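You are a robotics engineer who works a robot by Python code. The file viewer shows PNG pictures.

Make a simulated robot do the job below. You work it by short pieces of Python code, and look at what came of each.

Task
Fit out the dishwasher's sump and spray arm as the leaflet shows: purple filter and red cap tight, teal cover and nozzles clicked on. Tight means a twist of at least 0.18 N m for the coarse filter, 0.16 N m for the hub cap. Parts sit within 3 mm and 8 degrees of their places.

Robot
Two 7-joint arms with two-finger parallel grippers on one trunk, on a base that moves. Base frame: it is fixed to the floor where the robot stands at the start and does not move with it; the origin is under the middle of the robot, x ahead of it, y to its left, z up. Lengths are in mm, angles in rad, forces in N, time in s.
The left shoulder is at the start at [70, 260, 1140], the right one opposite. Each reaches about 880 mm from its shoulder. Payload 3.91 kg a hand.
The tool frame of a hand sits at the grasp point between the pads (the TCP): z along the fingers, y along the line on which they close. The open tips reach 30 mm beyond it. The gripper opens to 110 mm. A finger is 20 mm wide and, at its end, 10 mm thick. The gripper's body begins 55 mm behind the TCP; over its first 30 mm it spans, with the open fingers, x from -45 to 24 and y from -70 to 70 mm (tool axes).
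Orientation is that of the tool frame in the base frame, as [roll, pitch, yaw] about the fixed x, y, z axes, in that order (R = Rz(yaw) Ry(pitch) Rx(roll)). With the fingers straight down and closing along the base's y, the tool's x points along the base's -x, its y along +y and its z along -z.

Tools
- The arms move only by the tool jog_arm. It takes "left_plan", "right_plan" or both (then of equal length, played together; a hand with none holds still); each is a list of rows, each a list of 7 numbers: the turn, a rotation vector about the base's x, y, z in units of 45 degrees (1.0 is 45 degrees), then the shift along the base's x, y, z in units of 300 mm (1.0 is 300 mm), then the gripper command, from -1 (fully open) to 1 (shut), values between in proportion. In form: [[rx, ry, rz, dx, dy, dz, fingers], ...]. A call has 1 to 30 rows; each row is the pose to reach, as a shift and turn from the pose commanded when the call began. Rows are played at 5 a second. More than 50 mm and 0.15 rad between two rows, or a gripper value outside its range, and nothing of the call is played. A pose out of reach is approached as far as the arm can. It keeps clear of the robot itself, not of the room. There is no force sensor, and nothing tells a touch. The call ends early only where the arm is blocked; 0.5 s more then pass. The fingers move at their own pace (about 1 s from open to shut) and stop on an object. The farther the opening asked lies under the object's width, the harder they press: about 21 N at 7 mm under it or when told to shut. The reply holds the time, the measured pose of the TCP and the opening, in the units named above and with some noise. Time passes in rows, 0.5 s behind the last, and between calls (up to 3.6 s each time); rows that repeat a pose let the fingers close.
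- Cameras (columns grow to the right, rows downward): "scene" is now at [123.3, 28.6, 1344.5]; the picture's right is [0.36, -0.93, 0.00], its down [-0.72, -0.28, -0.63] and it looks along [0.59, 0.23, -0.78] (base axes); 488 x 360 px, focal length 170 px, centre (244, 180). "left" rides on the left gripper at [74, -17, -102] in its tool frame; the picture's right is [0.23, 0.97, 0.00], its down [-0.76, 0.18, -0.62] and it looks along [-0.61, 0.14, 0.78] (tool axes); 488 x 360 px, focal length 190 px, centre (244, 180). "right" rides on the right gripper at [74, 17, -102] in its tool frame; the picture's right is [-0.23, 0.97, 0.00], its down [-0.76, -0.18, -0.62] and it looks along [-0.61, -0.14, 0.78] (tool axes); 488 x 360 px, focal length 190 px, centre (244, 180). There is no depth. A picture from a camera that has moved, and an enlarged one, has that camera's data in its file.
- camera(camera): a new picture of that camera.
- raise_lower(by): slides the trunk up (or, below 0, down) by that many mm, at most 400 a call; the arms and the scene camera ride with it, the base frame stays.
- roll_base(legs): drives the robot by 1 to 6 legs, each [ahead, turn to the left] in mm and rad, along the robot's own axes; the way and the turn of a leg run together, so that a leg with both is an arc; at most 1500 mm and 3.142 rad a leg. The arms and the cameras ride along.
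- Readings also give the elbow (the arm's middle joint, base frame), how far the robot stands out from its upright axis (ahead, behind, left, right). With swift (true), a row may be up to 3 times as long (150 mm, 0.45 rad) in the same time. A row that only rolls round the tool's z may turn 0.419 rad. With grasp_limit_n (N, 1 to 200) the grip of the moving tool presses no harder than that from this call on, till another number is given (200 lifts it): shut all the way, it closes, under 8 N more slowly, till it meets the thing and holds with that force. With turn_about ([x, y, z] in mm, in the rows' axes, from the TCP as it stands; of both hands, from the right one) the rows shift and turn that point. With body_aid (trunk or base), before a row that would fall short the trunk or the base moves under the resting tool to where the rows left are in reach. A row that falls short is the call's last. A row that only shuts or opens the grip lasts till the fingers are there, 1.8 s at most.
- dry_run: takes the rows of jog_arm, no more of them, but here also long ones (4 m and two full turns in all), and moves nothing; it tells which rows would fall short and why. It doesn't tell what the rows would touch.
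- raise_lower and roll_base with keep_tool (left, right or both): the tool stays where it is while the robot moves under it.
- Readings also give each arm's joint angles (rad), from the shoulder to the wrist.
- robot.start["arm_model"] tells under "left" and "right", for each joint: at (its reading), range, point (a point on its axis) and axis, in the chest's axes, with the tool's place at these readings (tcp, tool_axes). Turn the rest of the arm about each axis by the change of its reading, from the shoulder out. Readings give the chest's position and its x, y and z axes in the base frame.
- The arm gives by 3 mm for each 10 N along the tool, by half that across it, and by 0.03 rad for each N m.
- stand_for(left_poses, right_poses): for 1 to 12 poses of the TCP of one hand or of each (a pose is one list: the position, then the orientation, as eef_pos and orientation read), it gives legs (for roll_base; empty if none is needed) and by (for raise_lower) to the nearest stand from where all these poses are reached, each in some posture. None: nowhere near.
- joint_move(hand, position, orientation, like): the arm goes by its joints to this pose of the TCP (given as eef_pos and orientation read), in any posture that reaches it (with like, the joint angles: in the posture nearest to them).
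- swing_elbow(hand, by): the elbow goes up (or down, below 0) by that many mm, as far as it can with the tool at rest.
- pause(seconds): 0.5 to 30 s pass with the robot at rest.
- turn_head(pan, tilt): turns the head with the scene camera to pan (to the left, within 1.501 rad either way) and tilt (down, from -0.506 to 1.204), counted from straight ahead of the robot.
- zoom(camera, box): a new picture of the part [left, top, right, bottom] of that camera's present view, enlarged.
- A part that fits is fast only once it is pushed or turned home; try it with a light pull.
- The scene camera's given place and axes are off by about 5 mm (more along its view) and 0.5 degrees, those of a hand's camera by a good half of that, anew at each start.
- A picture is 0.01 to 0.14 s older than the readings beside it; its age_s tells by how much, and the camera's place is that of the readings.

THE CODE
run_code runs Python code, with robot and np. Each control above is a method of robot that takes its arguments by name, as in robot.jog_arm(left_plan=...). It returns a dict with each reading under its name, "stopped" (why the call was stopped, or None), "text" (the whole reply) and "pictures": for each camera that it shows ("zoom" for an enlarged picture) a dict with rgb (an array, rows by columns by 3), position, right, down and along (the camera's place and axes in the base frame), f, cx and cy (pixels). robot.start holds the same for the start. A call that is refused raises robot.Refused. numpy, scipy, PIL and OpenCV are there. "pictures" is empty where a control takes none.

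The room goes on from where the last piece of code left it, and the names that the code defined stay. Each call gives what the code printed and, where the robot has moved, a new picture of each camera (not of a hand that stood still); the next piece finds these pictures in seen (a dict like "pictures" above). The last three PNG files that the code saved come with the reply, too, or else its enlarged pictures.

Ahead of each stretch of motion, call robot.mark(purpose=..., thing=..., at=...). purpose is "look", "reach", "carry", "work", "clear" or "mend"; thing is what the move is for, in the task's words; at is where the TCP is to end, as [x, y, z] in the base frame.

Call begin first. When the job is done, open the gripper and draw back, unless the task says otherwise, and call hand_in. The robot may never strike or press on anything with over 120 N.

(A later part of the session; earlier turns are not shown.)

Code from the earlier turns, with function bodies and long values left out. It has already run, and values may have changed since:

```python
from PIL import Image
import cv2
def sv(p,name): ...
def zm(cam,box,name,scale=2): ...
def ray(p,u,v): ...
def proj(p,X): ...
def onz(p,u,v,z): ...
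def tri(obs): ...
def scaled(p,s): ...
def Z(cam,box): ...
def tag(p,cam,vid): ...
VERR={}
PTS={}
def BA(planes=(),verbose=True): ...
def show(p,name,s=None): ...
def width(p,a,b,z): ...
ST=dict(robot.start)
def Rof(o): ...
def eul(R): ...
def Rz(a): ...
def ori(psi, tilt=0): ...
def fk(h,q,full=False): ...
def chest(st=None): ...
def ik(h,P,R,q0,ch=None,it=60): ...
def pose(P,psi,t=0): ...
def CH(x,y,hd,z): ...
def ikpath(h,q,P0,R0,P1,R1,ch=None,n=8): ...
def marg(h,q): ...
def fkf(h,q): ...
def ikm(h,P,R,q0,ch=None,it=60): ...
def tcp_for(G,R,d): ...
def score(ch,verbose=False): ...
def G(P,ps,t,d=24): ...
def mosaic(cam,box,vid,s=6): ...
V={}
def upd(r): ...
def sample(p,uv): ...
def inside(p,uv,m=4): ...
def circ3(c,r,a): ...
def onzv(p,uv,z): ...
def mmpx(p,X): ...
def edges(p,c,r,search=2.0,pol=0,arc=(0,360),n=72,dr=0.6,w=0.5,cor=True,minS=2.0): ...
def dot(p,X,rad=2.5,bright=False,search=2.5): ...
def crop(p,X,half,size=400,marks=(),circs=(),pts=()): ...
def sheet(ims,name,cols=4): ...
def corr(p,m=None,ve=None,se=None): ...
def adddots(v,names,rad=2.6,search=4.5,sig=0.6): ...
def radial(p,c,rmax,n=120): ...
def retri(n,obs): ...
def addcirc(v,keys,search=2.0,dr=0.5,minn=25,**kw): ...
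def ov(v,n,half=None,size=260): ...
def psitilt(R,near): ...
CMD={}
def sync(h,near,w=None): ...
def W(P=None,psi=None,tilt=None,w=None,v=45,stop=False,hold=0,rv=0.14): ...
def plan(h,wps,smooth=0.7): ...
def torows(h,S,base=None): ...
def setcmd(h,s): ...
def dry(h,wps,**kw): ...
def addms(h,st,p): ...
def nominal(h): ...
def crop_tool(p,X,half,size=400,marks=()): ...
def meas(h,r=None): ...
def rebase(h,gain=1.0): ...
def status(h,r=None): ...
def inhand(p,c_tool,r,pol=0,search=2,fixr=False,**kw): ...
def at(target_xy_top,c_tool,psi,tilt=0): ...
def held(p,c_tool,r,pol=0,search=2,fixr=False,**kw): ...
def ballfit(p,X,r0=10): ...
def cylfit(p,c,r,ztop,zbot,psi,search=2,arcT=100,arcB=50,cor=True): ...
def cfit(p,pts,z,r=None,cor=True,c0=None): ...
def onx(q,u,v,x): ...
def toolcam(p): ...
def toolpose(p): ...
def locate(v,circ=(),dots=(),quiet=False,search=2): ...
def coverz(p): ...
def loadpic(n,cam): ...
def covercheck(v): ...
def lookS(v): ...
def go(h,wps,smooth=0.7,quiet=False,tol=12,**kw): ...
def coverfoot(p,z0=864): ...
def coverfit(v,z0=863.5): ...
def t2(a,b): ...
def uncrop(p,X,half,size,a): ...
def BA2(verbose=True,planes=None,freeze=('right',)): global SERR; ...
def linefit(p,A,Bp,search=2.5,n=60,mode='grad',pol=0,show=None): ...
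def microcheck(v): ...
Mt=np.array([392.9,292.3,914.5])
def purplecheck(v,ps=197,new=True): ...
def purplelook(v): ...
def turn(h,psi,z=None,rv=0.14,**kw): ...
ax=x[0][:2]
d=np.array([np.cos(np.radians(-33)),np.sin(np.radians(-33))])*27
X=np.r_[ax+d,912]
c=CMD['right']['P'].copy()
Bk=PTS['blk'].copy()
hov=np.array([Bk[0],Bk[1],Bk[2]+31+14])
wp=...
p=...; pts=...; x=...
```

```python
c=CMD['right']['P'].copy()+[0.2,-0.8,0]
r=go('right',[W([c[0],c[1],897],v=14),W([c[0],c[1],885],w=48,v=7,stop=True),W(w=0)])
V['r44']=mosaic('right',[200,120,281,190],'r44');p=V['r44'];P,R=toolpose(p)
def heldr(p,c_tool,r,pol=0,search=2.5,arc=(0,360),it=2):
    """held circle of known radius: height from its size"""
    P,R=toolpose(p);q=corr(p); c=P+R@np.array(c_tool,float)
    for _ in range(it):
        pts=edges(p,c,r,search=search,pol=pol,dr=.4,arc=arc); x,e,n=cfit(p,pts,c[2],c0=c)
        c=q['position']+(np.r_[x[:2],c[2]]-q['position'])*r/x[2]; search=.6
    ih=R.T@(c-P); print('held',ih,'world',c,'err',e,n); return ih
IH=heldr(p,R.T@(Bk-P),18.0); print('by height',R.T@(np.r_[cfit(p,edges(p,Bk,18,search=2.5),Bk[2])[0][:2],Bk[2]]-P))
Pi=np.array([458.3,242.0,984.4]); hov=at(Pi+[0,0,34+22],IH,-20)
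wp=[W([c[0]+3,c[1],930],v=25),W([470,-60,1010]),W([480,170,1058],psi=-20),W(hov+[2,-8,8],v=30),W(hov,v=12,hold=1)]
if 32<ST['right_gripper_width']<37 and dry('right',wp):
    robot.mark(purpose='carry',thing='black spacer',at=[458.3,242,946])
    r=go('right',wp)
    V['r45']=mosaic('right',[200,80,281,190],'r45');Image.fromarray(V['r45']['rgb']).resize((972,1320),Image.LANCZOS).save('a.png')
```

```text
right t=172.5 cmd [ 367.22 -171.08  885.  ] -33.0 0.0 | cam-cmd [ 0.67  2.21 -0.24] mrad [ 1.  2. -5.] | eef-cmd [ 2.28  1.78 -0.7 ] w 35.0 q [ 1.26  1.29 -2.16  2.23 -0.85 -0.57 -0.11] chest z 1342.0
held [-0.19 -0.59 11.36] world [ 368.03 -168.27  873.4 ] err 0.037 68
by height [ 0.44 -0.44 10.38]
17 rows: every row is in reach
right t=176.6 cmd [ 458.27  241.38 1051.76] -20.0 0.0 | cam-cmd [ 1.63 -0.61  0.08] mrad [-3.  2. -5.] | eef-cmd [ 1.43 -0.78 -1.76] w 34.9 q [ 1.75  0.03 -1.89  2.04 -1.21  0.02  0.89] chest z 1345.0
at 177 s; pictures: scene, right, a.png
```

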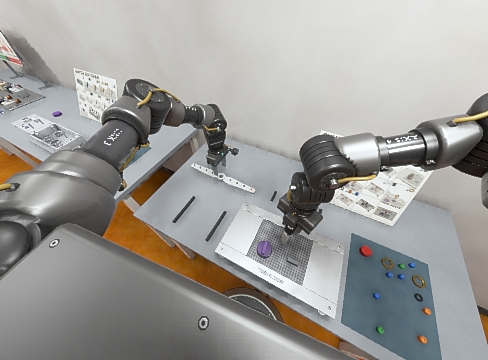

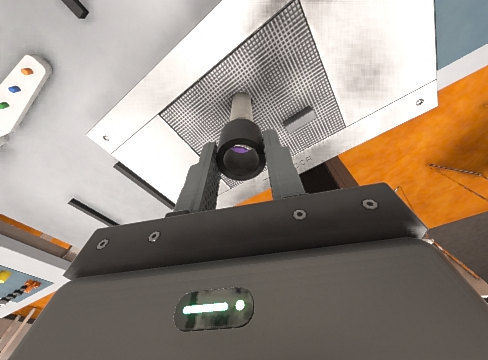

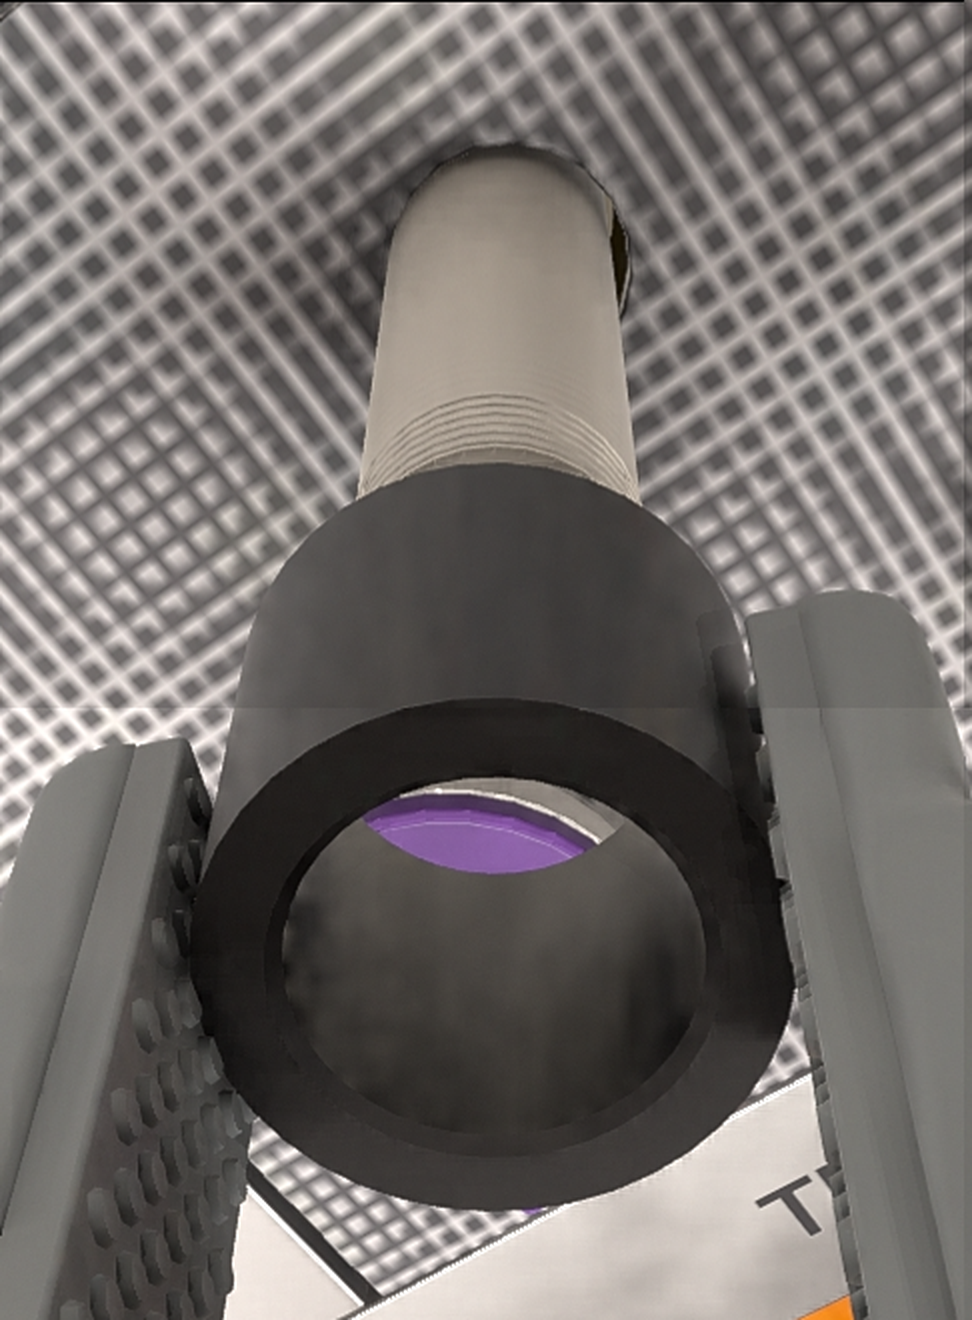

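```python
p=V['r45']; print(p['rgb'].shape,p['f'],toolpose(p)[0],VERR.get('r45'))
Image.fromarray(p['rgb'].astype(np.uint8)).save('a.png')
r=robot.camera(camera='right'); Image.fromarray(r['pictures']['right']['rgb'].astype(np.uint8)).resize((976,720),Image.BICUBIC).save('b.png')
r=robot.camera(camera='scene'); Image.fromarray(r['pictures']['scene']['rgb'].astype(np.uint8)).resize((976,720),Image.BICUBIC).save('c.png')
```

```text
(660, 486, 3) 1140 [ 459.9   240.78 1051.85] None
at 177 s; pictures: a.png, b.png, c.png
```

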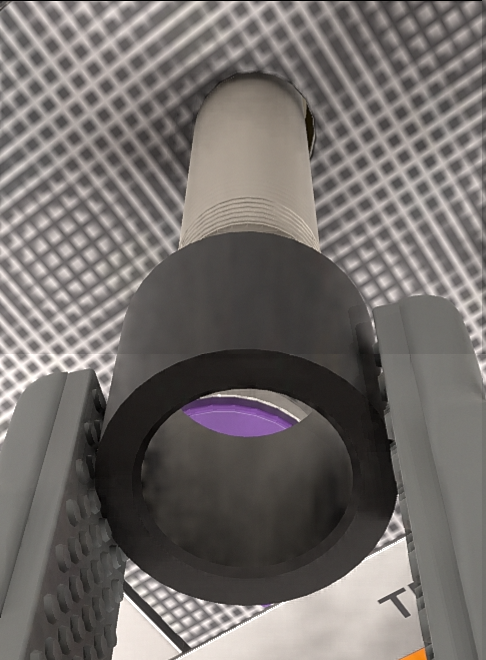

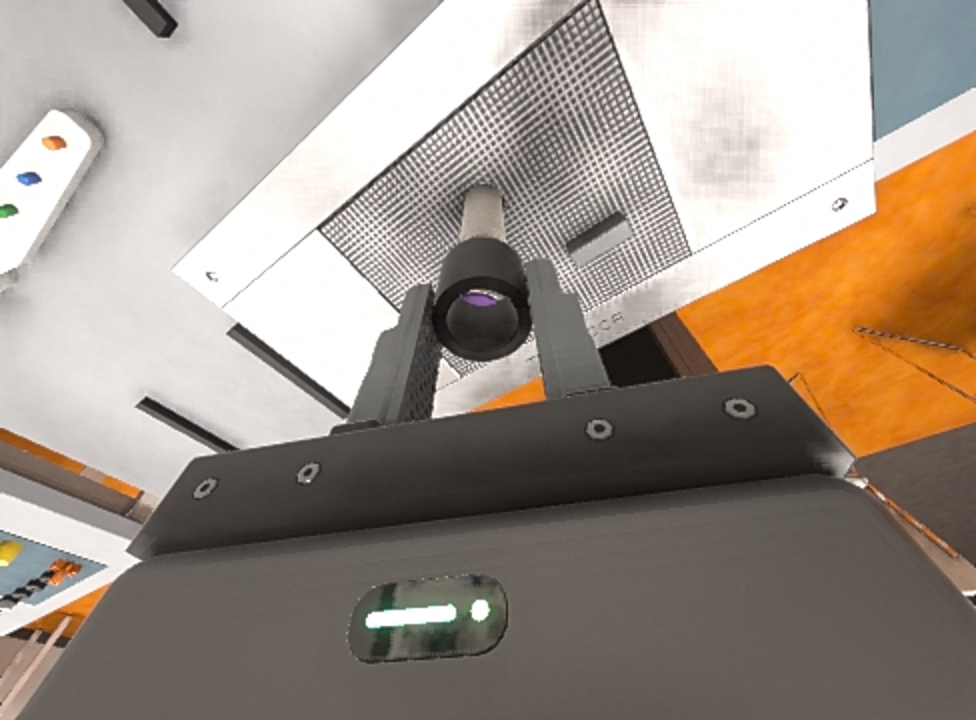

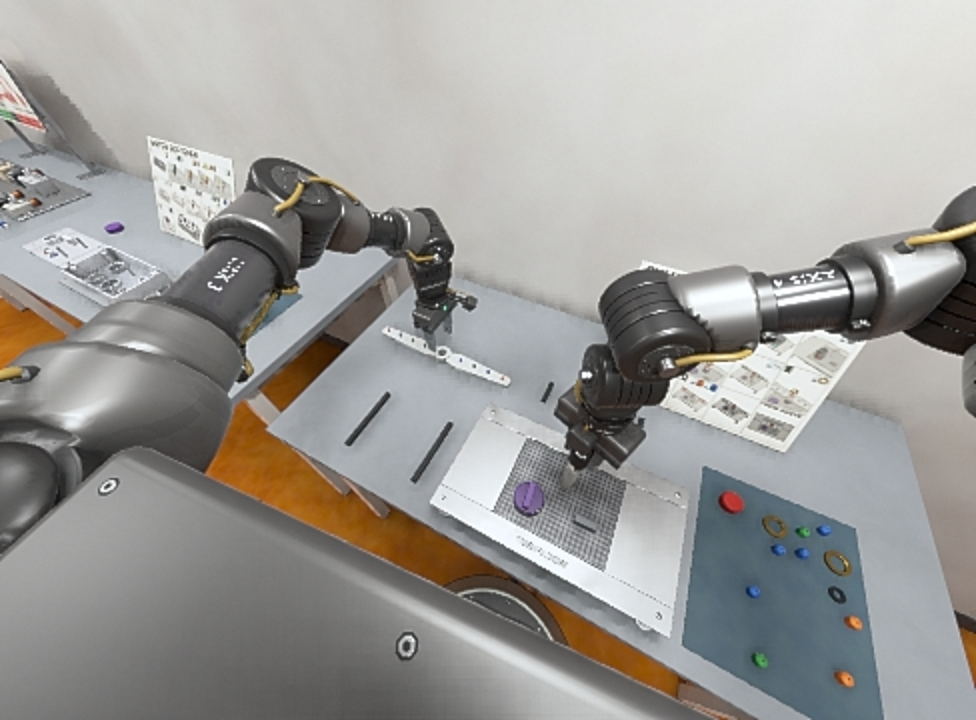

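```python
p=V['r45']; P,R=toolpose(p); print(P, IH)
top=P+R@np.array(IH); print('spacer top',top)
def ov(p,circs,name,k=2,pts=()):
    q=corr(p); im=cv2.resize(p['rgb'].astype(np.uint8),None,fx=k,fy=k,interpolation=cv2.INTER_CUBIC).copy()
    for c,r in circs:
        for a in proj(q,circ3(np.array(c,float),r,np.linspace(0,6.283,60,endpoint=False))):
            a=a*k-.5; cv2.circle(im,(int(a[0]*16),int(a[1]*16)),18,(0,255,255),-1,cv2.LINE_AA,4)
    for a in pts:
        a=np.array(a)*k-.5; cv2.circle(im,(int(a[0]*16),int(a[1]*16)),22,(255,0,255),-1,cv2.LINE_AA,4)
    Image.fromarray(im).save(name)
ov(p,[(top,18),(top+R[:,2]*34,18),([Pi[0],Pi[1],900.8],12),([Pi[0],Pi[1],981.9],12)],'a.png')
pts=edges(p,[Pi[0],Pi[1],900.8],12,search=2.5,arc=(-20-70,-20+70),n=40,dr=.3); print(cfit(p,pts,900.8,r=12,c0=np.array(Pi)),cfit(p,pts,900.8))
```

```text
[ 459.9   240.78 1051.85] [-0.19 -0.59 11.36]
spacer top [ 459.91  241.36 1040.48]
(array([458.15, 242.32,  12.  ]), 0.093, 39) (array([458.15, 242.32,  12.  ]), 0.092, 39)
at 177 s; pictures: a.png
```

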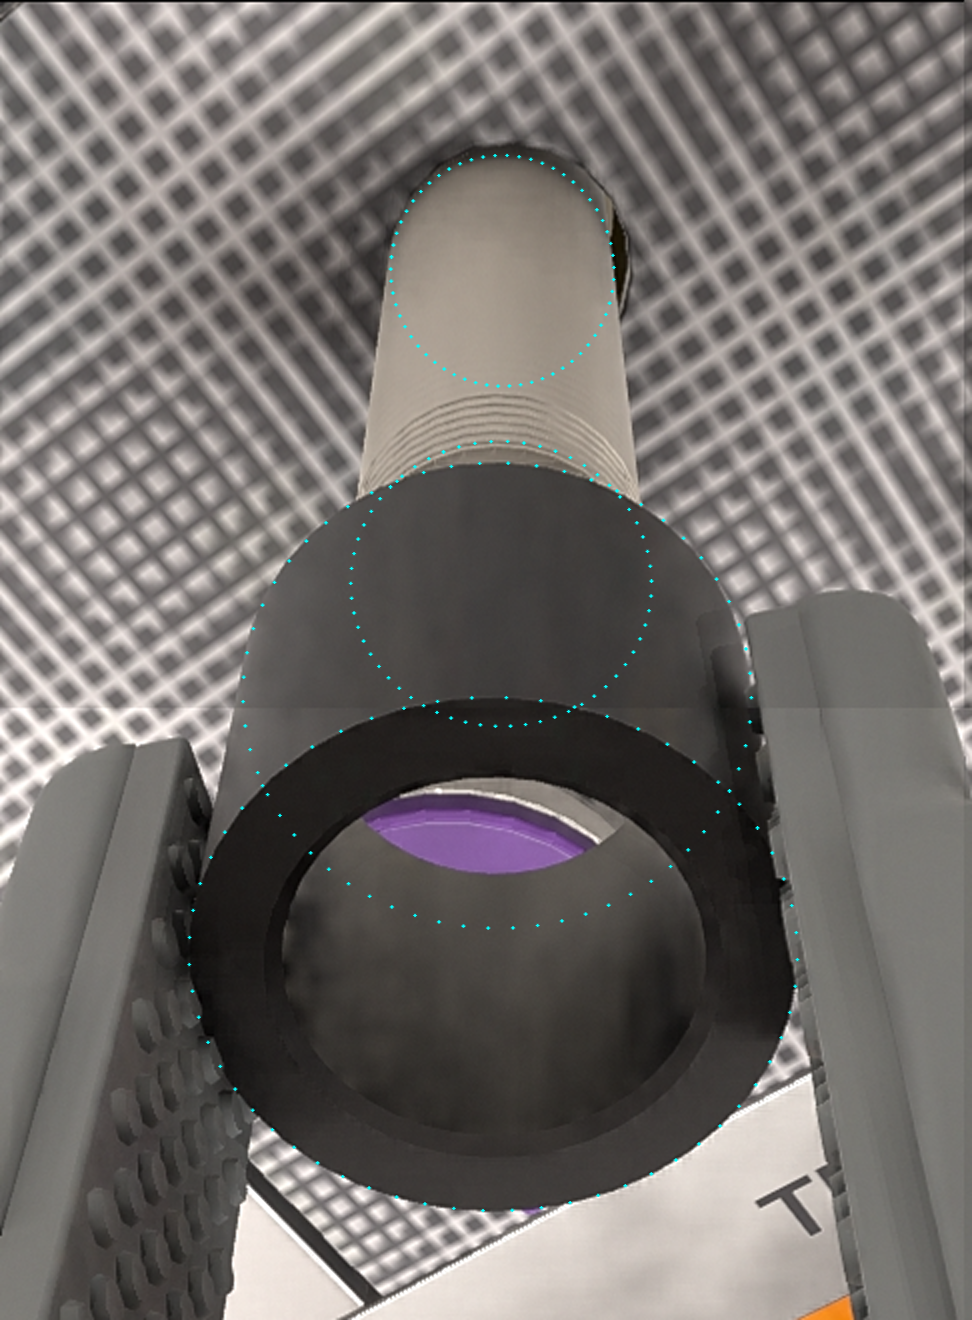

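```python
h='right'
xy=CMD[h]['P'][:2]+[-1.9,0.6]
robot.mark(purpose='carry',thing='black spacer',at=[xy[0],xy[1],946])
wps=[W([xy[0],xy[1],1034],v=10),W([xy[0],xy[1],1018],v=5)]
go(h,wps,tol=6)
V['r46']=mosaic('right',[200,80,281,190],'r46'); p=V['r46'];P,R=toolpose(p);top=P+R@np.array(IH); print(top)
pts=edges(p,[Pi[0],Pi[1],900.8],12,search=2.5,arc=(-20-70,-20+70),n=40,dr=.3); print(cfit(p,pts,900.8,r=12,c0=np.array(Pi)))
ov(p,[(top,18),(top+R[:,2]*34,18),([Pi[0],Pi[1],900.8],12)],'a.png',k=1)
```

```text
right t=178.3 cmd [ 456.37  241.98 1018.  ] -20.0 0.0 | cam-cmd [ 0.79 -1.36  2.47] mrad [ 2. -0. -5.] | eef-cmd [ 1.23 -0.78  0.6 ] w 34.8 q [ 1.7   0.01 -1.95  2.01 -1.18 -0.04  0.88] chest z 1339.8
[ 457.19  241.25 1009.11]
(array([457.92, 240.66,  12.  ]), 0.103, 34)
at 178 s; pictures: scene, right, a.png
```

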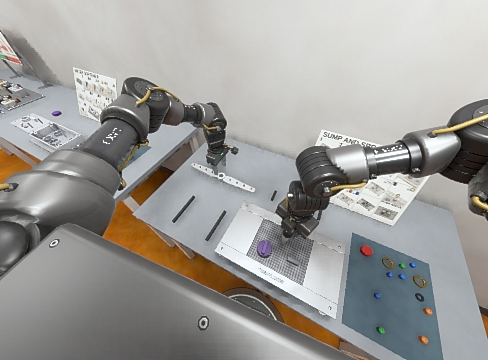

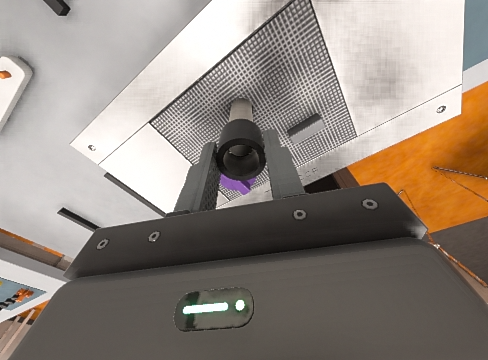

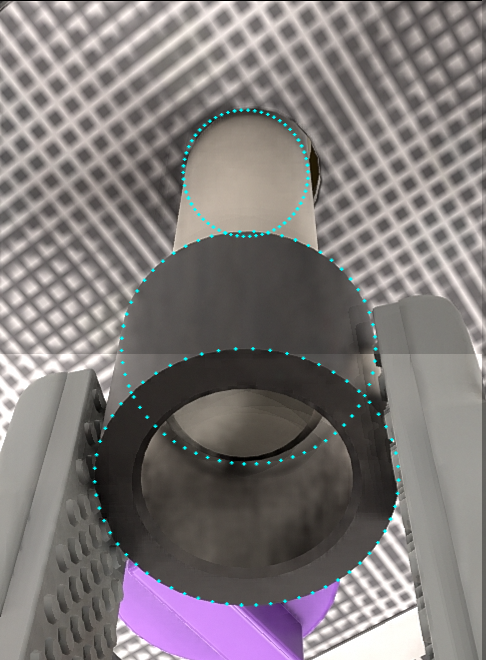

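```python
xy=CMD[h]['P'][:2]+[0.5,0]
go(h,[W([xy[0],xy[1],956],v=18),W([xy[0],xy[1],944],v=5)],tol=7)
V['r47']=mosaic('right',[200,80,281,190],'r47'); p=V['r47'];P,R=toolpose(p);top=P+R@np.array(IH); print(top)
ov(p,[(top,18),(top+R[:,2]*34,18)],'a.png',k=1)
zm('scene',[235,205,325,295],'b.png',1)
```

```text
right t=180.1 cmd [456.87 241.98 944.  ] -20.0 0.0 | cam-cmd [ 1.03 -1.05  2.33] mrad [-1.  1. -5.] | eef-cmd [ 0.13 -0.08  1.  ] w 35.2 q [ 1.54 -0.01 -2.04  1.89 -1.13 -0.17  0.78] chest z 1339.8
[457.93 241.54 934.97]
at 180 s; pictures: scene, right, a.png, b.png
```

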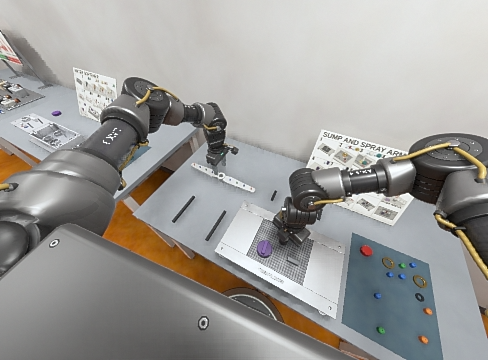

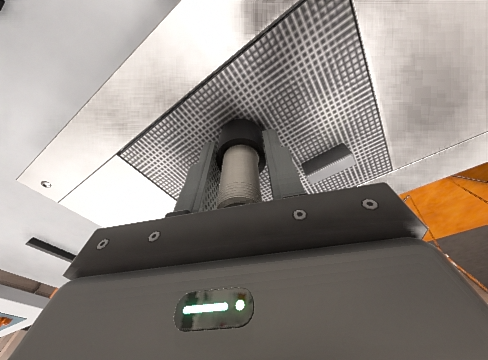

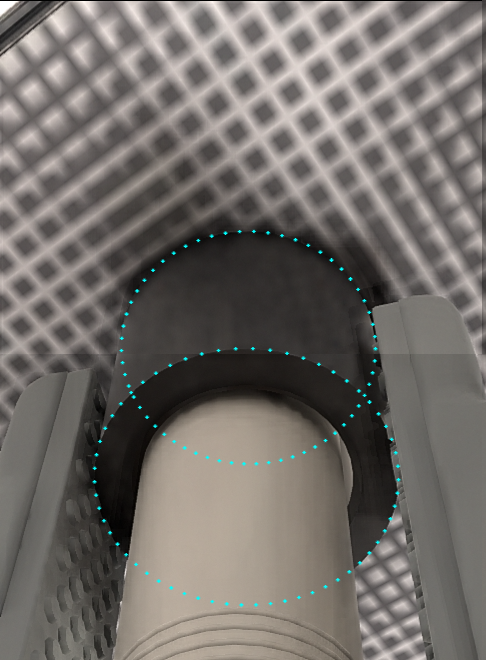

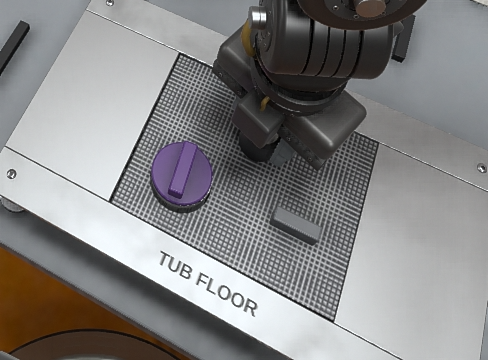

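```python
P0=CMD[h]['P'].copy(); w1=PTS['w1']
robot.mark(purpose='clear',thing='black spacer',at=[P0[0],P0[1],1022])
go(h,[W(w=52,hold=1),W([P0[0],P0[1],985],v=25)],quiet=True)
wps=[W([P0[0]+2,P0[1],1025],v=35),W([540,110,1015]),W([w1[0],w1[1],950],psi=-32),W([w1[0],w1[1],905],v=25)]
assert dry(h,wps)
robot.mark(purpose='reach',thing='first brass washer',at=[w1[0],w1[1],872])
go(h,wps)
V['r48']=mosaic('right',[160,50,320,229],'r48'); p=V['r48']
Image.fromarray(p['rgb']).save('a.png')
zm('scene',[235,205,325,295],'b.png',1)
```

```text
14 rows: every row is in reach
right t=185.2 cmd [ 587.87 -136.09  905.  ] -32.0 0.0 | cam-cmd [ 0.01 -1.14  0.56] mrad [ 0.  3. -7.] | eef-cmd [ 0.23 -2.81 -0.9 ] w 52.2 q [ 1.51  0.9  -2.15  1.67 -0.95 -0.09 -0.14] chest z 1341.5
at 185 s; pictures: scene, right, a.png, b.png
```

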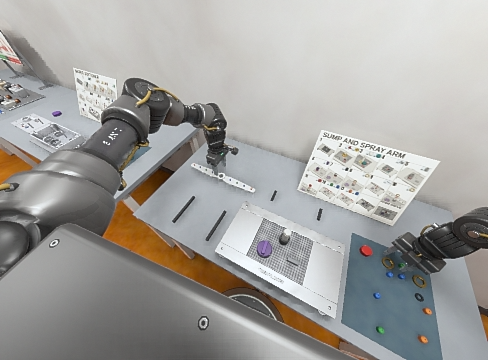

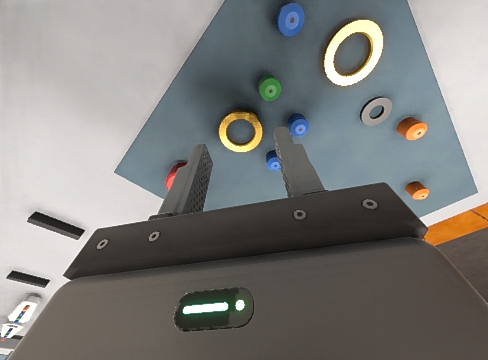

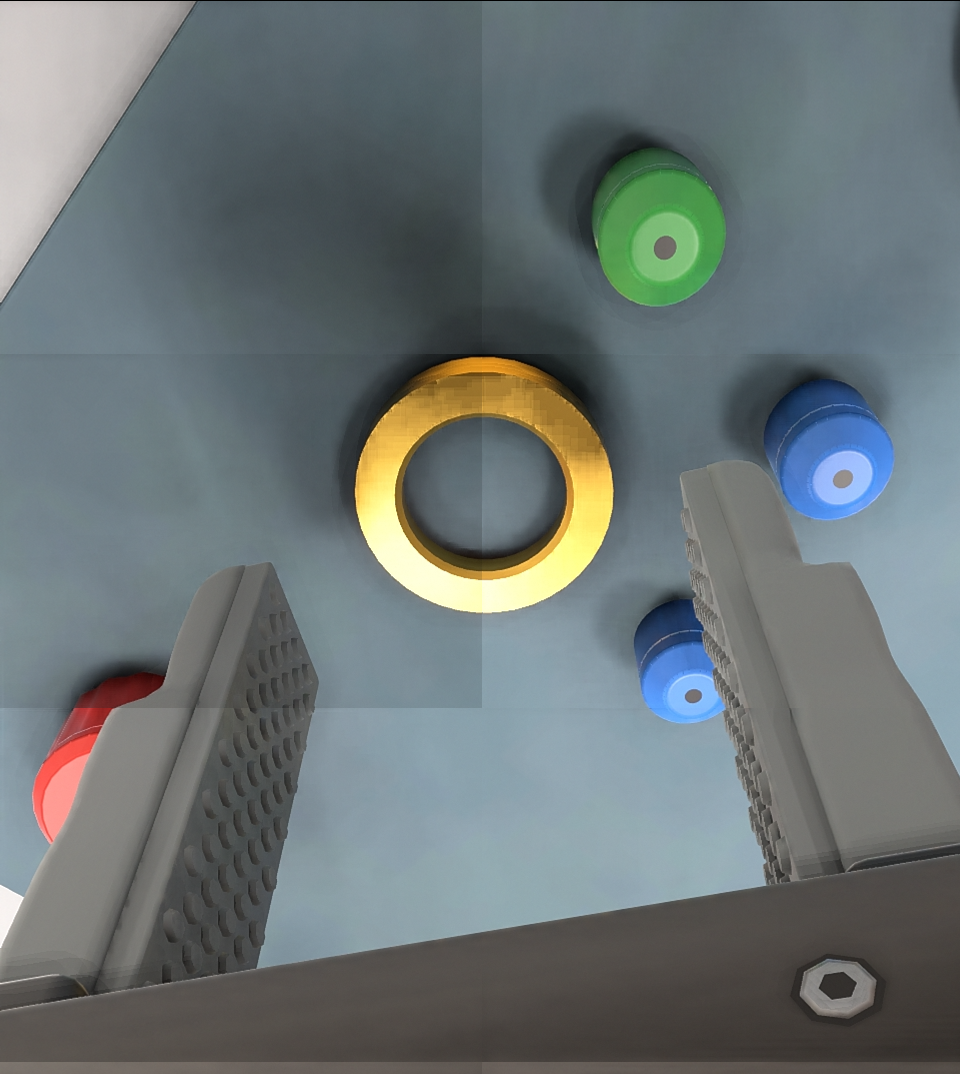

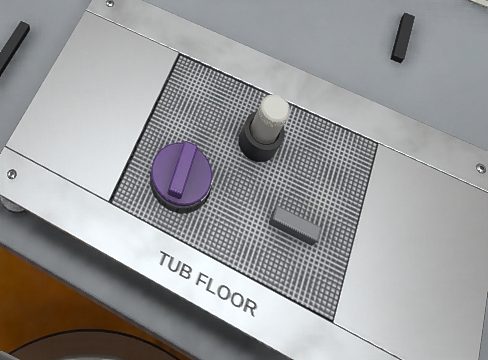

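```python
p=V['r48']; P,R=toolpose(p); print(P)
def rel(p,name,r,z=None,pol=0,search=3,arc=(0,360),c=None):
    """circle of known radius in tool axes (distance from its size), and at known height z"""
    P,R=toolpose(p); q=corr(p); c=np.array(PTS[name] if c is None else c,float)
    pts=edges(p,c,r,search=search,pol=pol,dr=.4,arc=arc); x,e,n=cfit(p,pts,c[2],c0=c)
    c2=q['position']+(np.r_[x[:2],c[2]]-q['position'])*r/x[2]
    print('at z',x,e,n,'by size',c2,'minus TCP',np.r_[x[:2],c[2]]-P,c2-P); return np.r_[x[:2],c[2]]-P,c2-P,pts
a=rel(p,'w1',19.5); b=rel(p,'w1',12.5)
for n in['g2','b3','b2']:
    uv=dot(p,PTS[n],rad=2.2,search=3); print(n,onz(corr(p),uv[0],uv[1],PTS[n][2]) if uv is not None else None,PTS[n])
sheet([crop(p,PTS['w1'],26,600,pts=np.vstack([a[2],b[2]]))],'a.png',1)
```

```text
[ 587.89 -137.23  905.56]
at z [ 587.61 -135.27   19.58] 0.029 72 by size [ 587.82 -135.49  847.08] minus TCP [ -0.27   1.96 -59.12] [ -0.07   1.74 -58.49]
at z [ 587.96 -135.64   12.52] 0.02 72 by size [ 588.06 -135.74  846.75] minus TCP [  0.07   1.59 -59.12] [  0.17   1.49 -58.82]
g2 [ 598.47 -178.76  857.3 ] [ 598.6 -179.3  857.3]
b3 [ 557.46 -176.6   857.3 ] [ 557.88 -177.18  857.3 ]
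b2 [ 543.74 -138.28  857.3 ] [ 544.22 -139.09  857.3 ]
at 185 s; pictures: a.png
```

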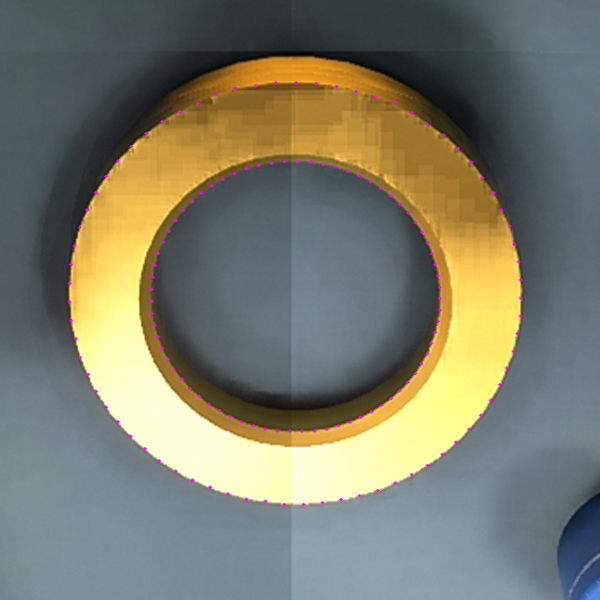

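```python
P0=CMD[h]['P'].copy(); G=P0+[0,1.2,-33.3]
go(h,[W(G+[0,0,8],v=14,w=50),W(G,v=5)],tol=6)
V['r49']=mosaic('right',[200,80,281,190],'r49'); p=V['r49']
a=rel(p,'w1',19.5); P,R=toolpose(p); print(R.T@a[1])
Image.fromarray(p['rgb']).save('a.png')
```

```text
right t=186.7 cmd [ 587.87 -134.89  871.7 ] -32.0 0.0 | cam-cmd [-0.31 -1.17  0.52] mrad [ 2.  3. -6.] | eef-cmd [-0.57 -0.91  0.6 ] w 49.9 q [ 1.41  0.87 -2.1   1.59 -0.91 -0.11 -0.18] chest z 1343.6
at z [ 587.89 -136.74   19.48] 0.019 72 by size [ 587.85 -136.69  846.33] minus TCP [  0.32  -0.68 -25.78] [  0.28  -0.64 -25.88]
[ 0.66  0.39 25.88]
at 187 s; pictures: scene, right, a.png
```

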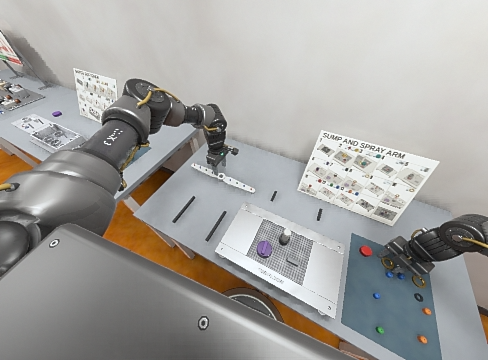

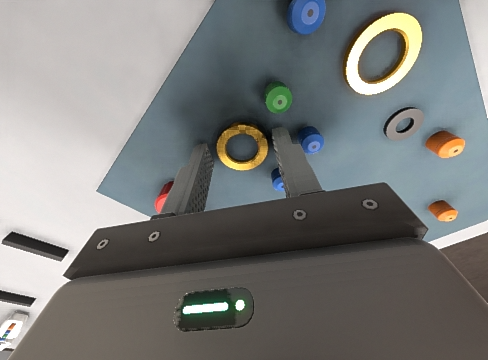

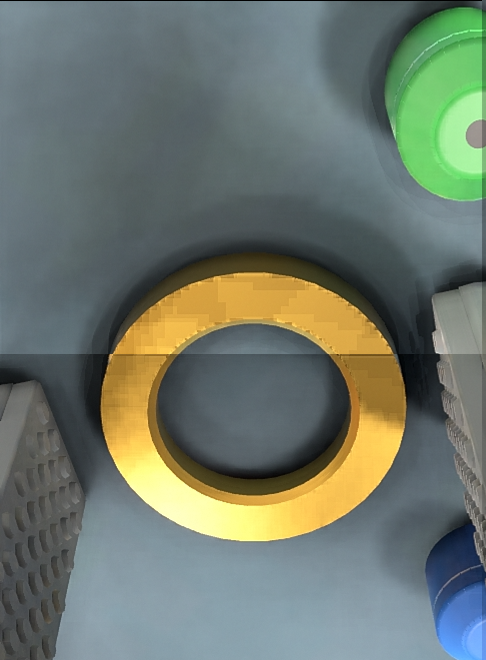

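```python
P0=CMD[h]['P'].copy()
go(h,[W(w=0,hold=1)])
V['r50']=mosaic('right',[200,80,281,190],'r50'); p=V['r50']
IH=heldr(p,[0.6,0,25.9],19.5)
Image.fromarray(p['rgb']).save('a.png')
```

```text
right t=187.7 cmd [ 587.87 -134.89  871.7 ] -32.0 0.0 | cam-cmd [-0.32 -1.24  0.54] mrad [ 2.  3. -6.] | eef-cmd [-0.57 -1.01  0.6 ] w 37.9 q [ 1.41  0.87 -2.1   1.59 -0.91 -0.11 -0.18] chest z 1343.6
held [ 0.78 -0.6  25.76] world [ 588.46 -135.99  846.48] err 0.034 70
at 188 s; pictures: scene, right, a.png
```

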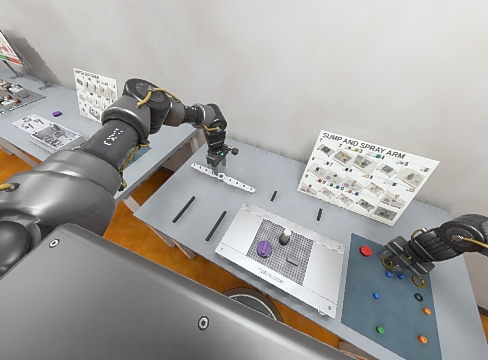

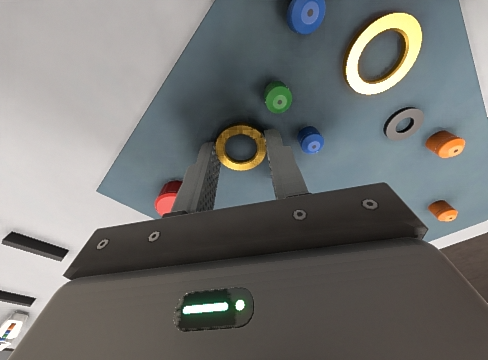

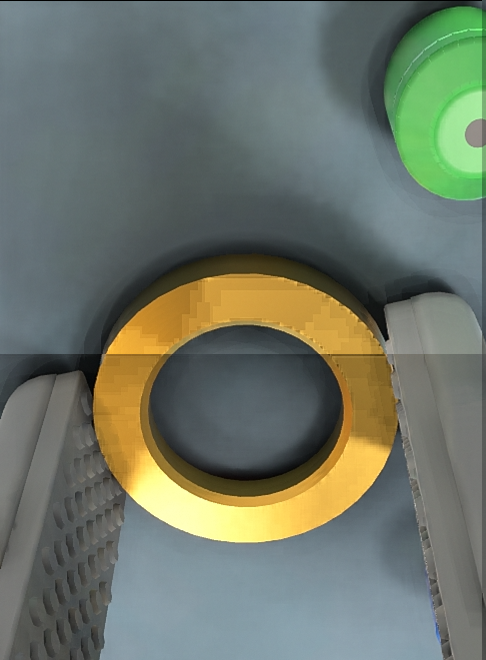

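```python
T=at([Pi[0],Pi[1],984.4+8+6],IH,-32)+[-1.0,0.5,-0.5]
wps=[W(P0+[0,0,25],v=15),W([580,-100,960],v=40),W([535,100,1040]),W(T+[0,0,18]),W(T,v=12)]
assert dry(h,wps)
robot.mark(purpose='carry',thing='first brass washer',at=[T[0],T[1],966.5])
go(h,wps)
V['r51']=mosaic('right',[200,80,281,190],'r51'); p=V['r51']
IH=heldr(p,IH,19.5); P,R=toolpose(p); top=P+R@IH
ov(p,[(top,19.5),([Pi[0],Pi[1],934.8],18),([Pi[0],Pi[1],900.8],18),([Pi[0],Pi[1],984.4],9.5)],'a.png')
```

```text
16 rows: every row is in reach
right t=191.4 cmd [ 456.32  242.41 1023.66] -32.0 0.0 | cam-cmd [0.87 0.52 0.89] mrad [ 2.  4. -4.] | eef-cmd [0.48 0.39 0.24] w 37.9 q [ 1.7   0.01 -1.95  2.01 -1.17 -0.04  1.09] chest z 1344.5
held [ 0.72 -0.62 25.74] world [458.02 243.14 998.8 ] err 0.044 69
at 191 s; pictures: scene, right, a.png
```

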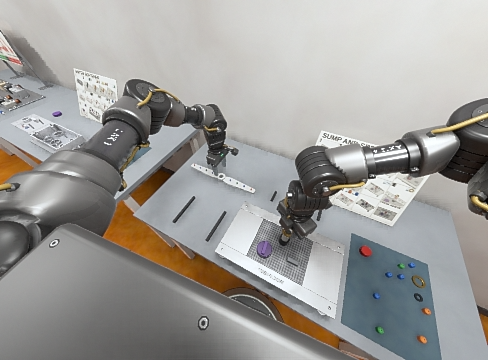

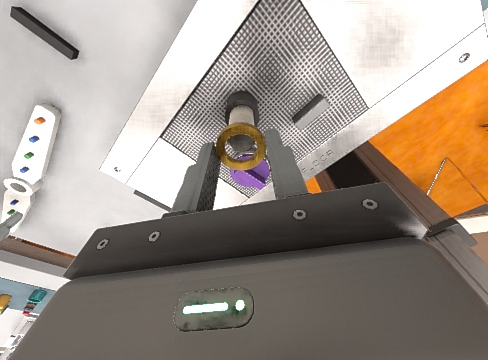

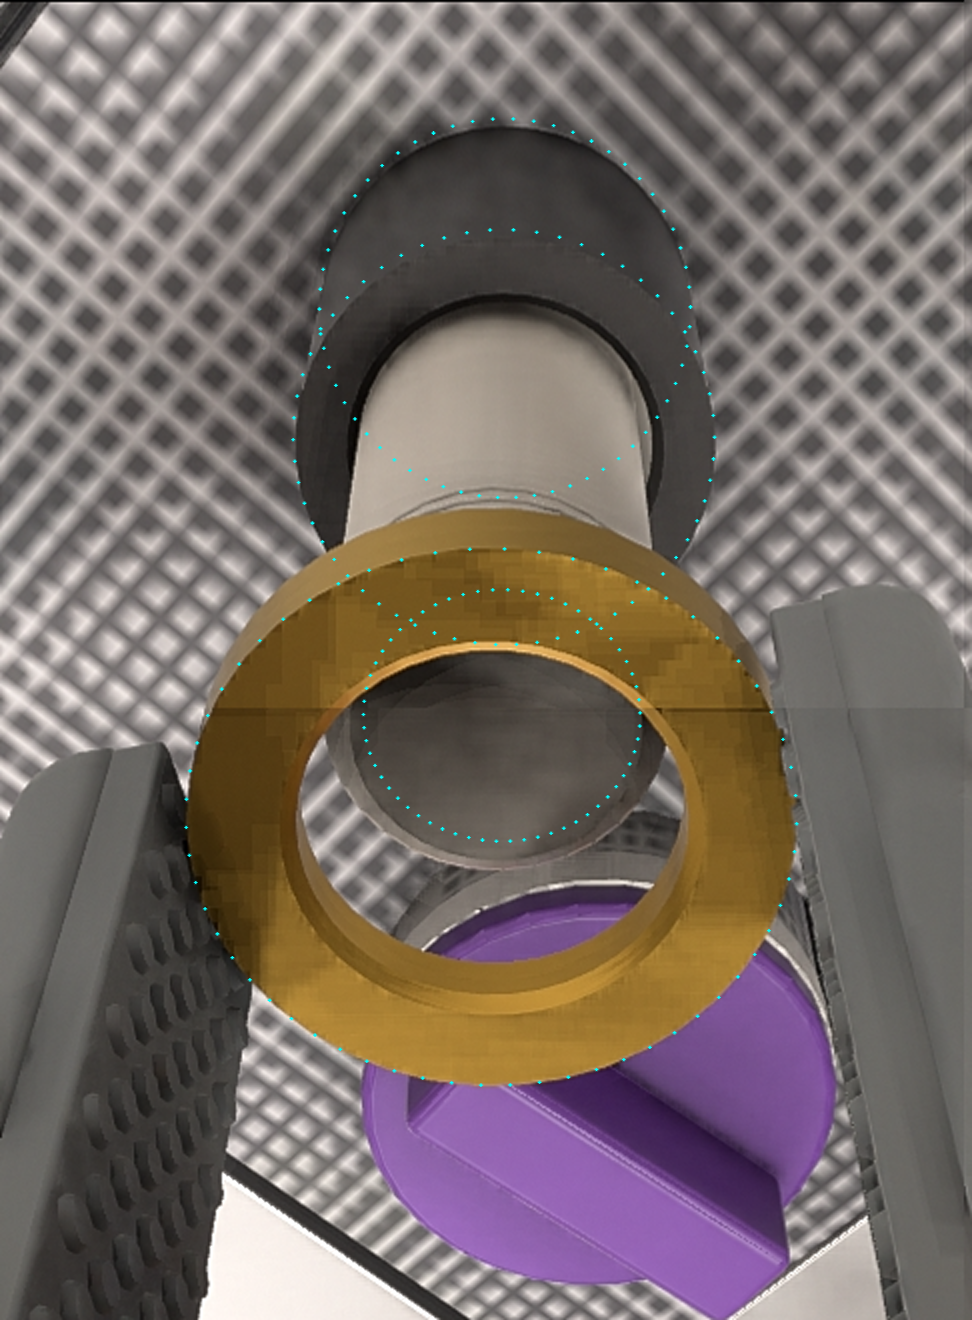

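```python
ps=-32
A=edges(p,[Pi[0],Pi[1],900.8],18,search=2.5,arc=(ps-70,ps+70),n=40,dr=.3); print('foot',cfit(p,A,900.8,r=18,c0=np.array(Pi)))
B=edges(p,[Pi[0],Pi[1],934.8],13.6,search=2.5,arc=(ps-90,ps+90),n=40,dr=.5); print('chamfer',cfit(p,B,934.8,c0=np.array(Pi)))
Cc=edges(p,[Pi[0]-.8,Pi[1]+.5,982.4],12,search=1.5,arc=(ps+180-75,ps+180+75),n=40,dr=.3); print('pipe rim',cfit(p,Cc,982.4,r=12,c0=np.array(Pi)),cfit(p,Cc,982.4))
ov(p,[],'a.png',pts=np.vstack([A,B,Cc])); print(top)
```

```text
foot (array([457.74, 242.4 ,  18.  ]), 0.026, 34)
chamfer (array([457.19, 243.24,  12.72]), 0.07, 30)
pipe rim (array([457.81, 243.07,  12.  ]), 0.071, 39) (array([457.88, 243.03,  12.06]), 0.072, 39)
[458.02 243.14 998.8 ]
at 191 s; pictures: a.png
```

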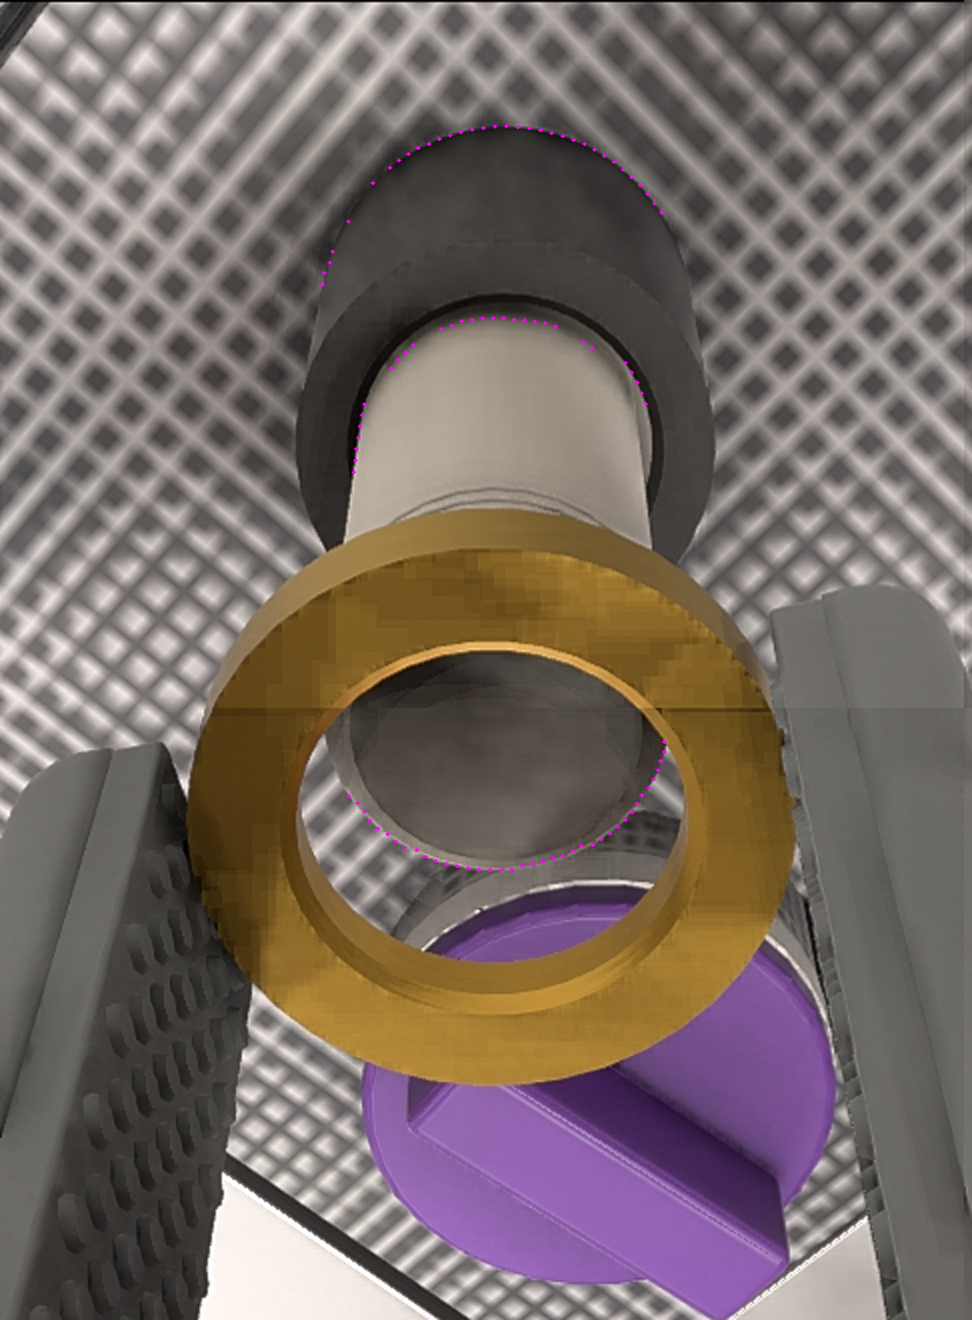

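```python
xy=CMD[h]['P'][:2]+[-0.2,-0.3]
go(h,[W([xy[0],xy[1],1002],v=5)],tol=6)
V['r52']=mosaic('right',[200,80,281,190],'r52'); p=V['r52']
ih=heldr(p,IH,19.5); P,R=toolpose(p); top=P+R@ih
A=edges(p,[Pi[0],Pi[1],900.8],18,search=2.5,arc=(ps-70,ps+70),n=40,dr=.3); print('foot',cfit(p,A,900.8,r=18,c0=np.array(Pi)))
ov(p,[(top,19.5)],'a.png',k=1)
```

```text
right t=193.2 cmd [ 456.12  242.11 1002.  ] -32.0 0.0 | cam-cmd [1.25 0.35 0.77] mrad [ 3.  2. -5.] | eef-cmd [ 1.18 -0.91  1.2 ] w 37.9 q [ 1.66  0.   -1.98  1.98 -1.16 -0.08  1.06] chest z 1344.5
held [ 0.67 -0.65 25.83] world [458.23 242.73 976.94] err 0.042 66
foot (array([458.39, 242.72,  18.  ]), 0.02, 36)
at 193 s; pictures: scene, right, a.png
```

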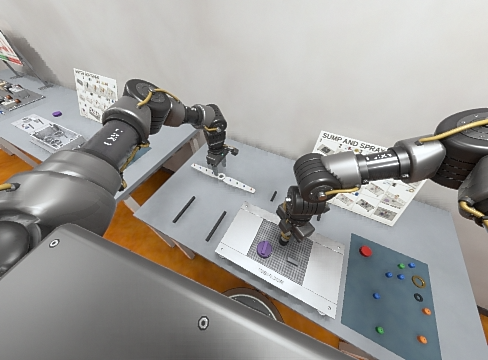

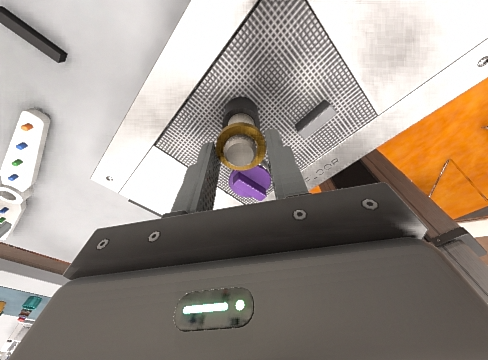

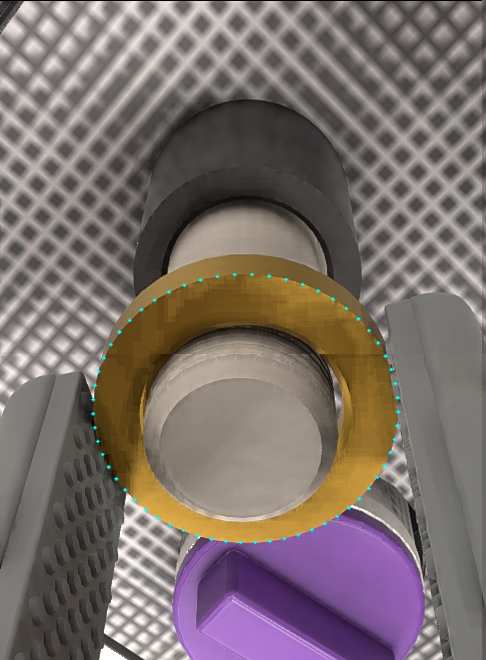

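```python
xy=CMD[h]['P'][:2]
go(h,[W([xy[0],xy[1],973],v=11),W([xy[0],xy[1],965.2],v=4)],tol=6)
V['r53']=mosaic('right',[200,80,281,190],'r53'); p=V['r53']
ih=heldr(p,IH,19.5,arc=(ps-110,ps+110)); P,R=toolpose(p); top=P+R@ih
A=edges(p,[Pi[0],Pi[1],900.8],18,search=2.5,arc=(ps-70,ps+70),n=40,dr=.3); print('foot',cfit(p,A,900.8,r=18,c0=np.array(Pi)))
ov(p,[(top,19.5),([top[0],top[1],900.8],18)],'a.png',k=1)
r=robot.camera(camera='left'); Image.fromarray(r['pictures']['left']['rgb'].astype(np.uint8)).resize((976,720),Image.BICUBIC).save('b.png')
```

```text
right t=195.0 cmd [456.12 242.11 965.2 ] -32.0 0.0 | cam-cmd [ 0.56 -1.16  0.58] mrad [ 2.  3. -5.] | eef-cmd [ 1.48 -0.61  1.5 ] w 37.9 q [ 1.58 -0.01 -2.03  1.92 -1.13 -0.14  1.01] chest z 1344.5
held [ 0.77 -0.56 25.64] world [457.56 241.07 940.13] err 0.039 68
foot (array([457.38, 241.34,  18.  ]), 0.037, 36)
at 195 s; pictures: scene, right, a.png, b.png
```

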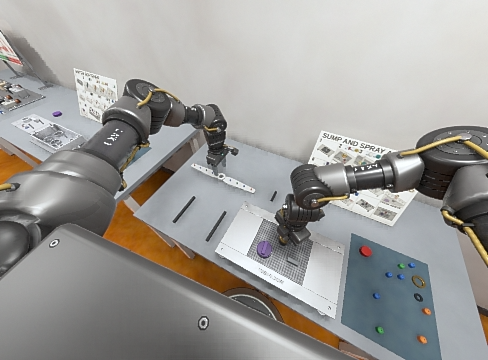

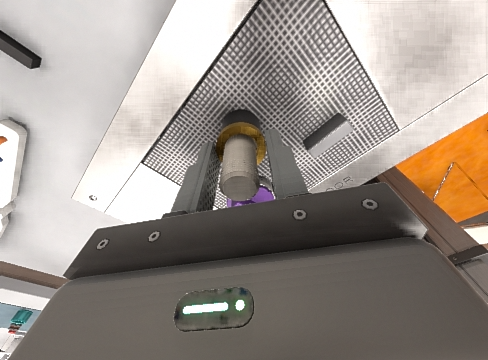

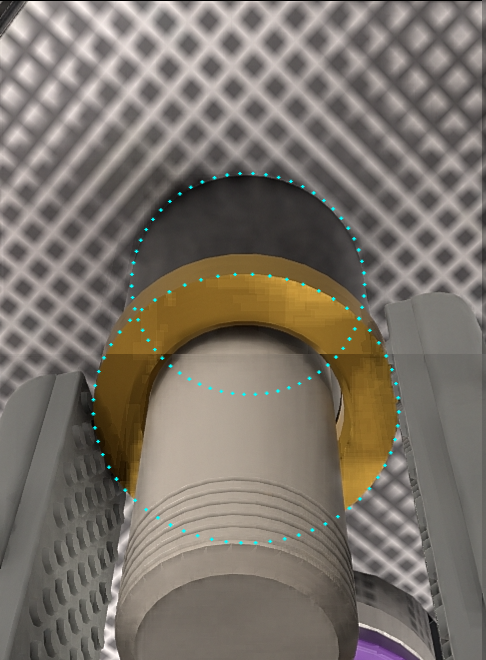

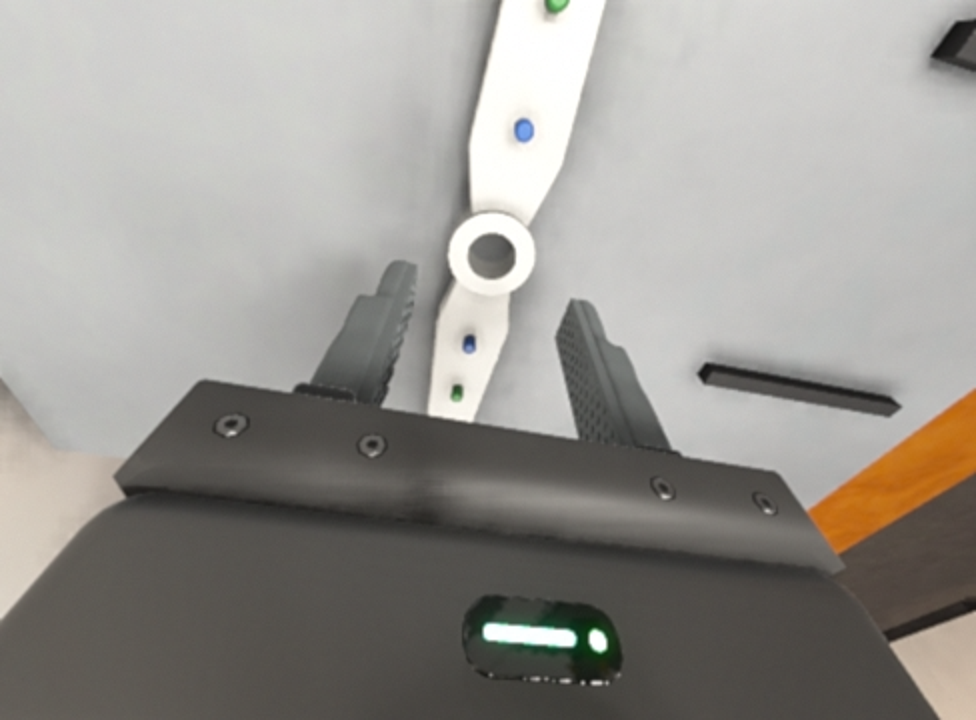

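```python
P0=CMD[h]['P'].copy(); w2=PTS['w2']
robot.mark(purpose='clear',thing='first brass washer',at=[P0[0],P0[1],1022])
go(h,[W(w=52,hold=1),W([P0[0],P0[1],995],v=25)],quiet=True)
wps=[W([P0[0]+2,P0[1],1028],v=35),W([540,110,1015]),W([w2[0],w2[1],950],psi=-32),W([w2[0],w2[1]+1,905],v=25)]
assert dry(h,wps)
robot.mark(purpose='reach',thing='second brass washer',at=[w2[0],w2[1],872])
go(h,wps)
V['r54']=mosaic('right',[160,50,320,229],'r54'); p=V['r54']
a=rel(p,'w2',19.5)
Image.fromarray(p['rgb']).resize((480,537)).save('a.png')
zm('scene',[235,205,325,295],'b.png',1)
V['l13']=mosaic('left',[170,20,330,209],'l13'); p=V['l13']; print(toolpose(p))
Image.fromarray(p['rgb']).save('c.png')
```

```text
16 rows: every row is in reach
right t=200.5 cmd [ 572.22 -233.82  905.  ] -32.0 0.0 | cam-cmd [ 2.62 -2.42 -1.09] mrad [ 3.  4. -6.] | eef-cmd [ 2.18 -1.68 -1.5 ] w 51.9 q [ 1.45  1.09 -2.08  1.55 -0.95 -0.04 -0.41] chest z 1346.7
at z [ 573.56 -235.5    19.52] 0.021 72 by size [ 573.61 -235.56  846.6 ] minus TCP [ -1.28   0.73 -57.47] [ -1.23   0.68 -57.3 ]
(array([641.16, 642.91, 937.45]), array([[ 0., -1., -0.],
       [-1., -0., -0.],
       [ 0.,  0., -1.]]))
at 200 s; pictures: scene, right, a.png, b.png, c.png
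```

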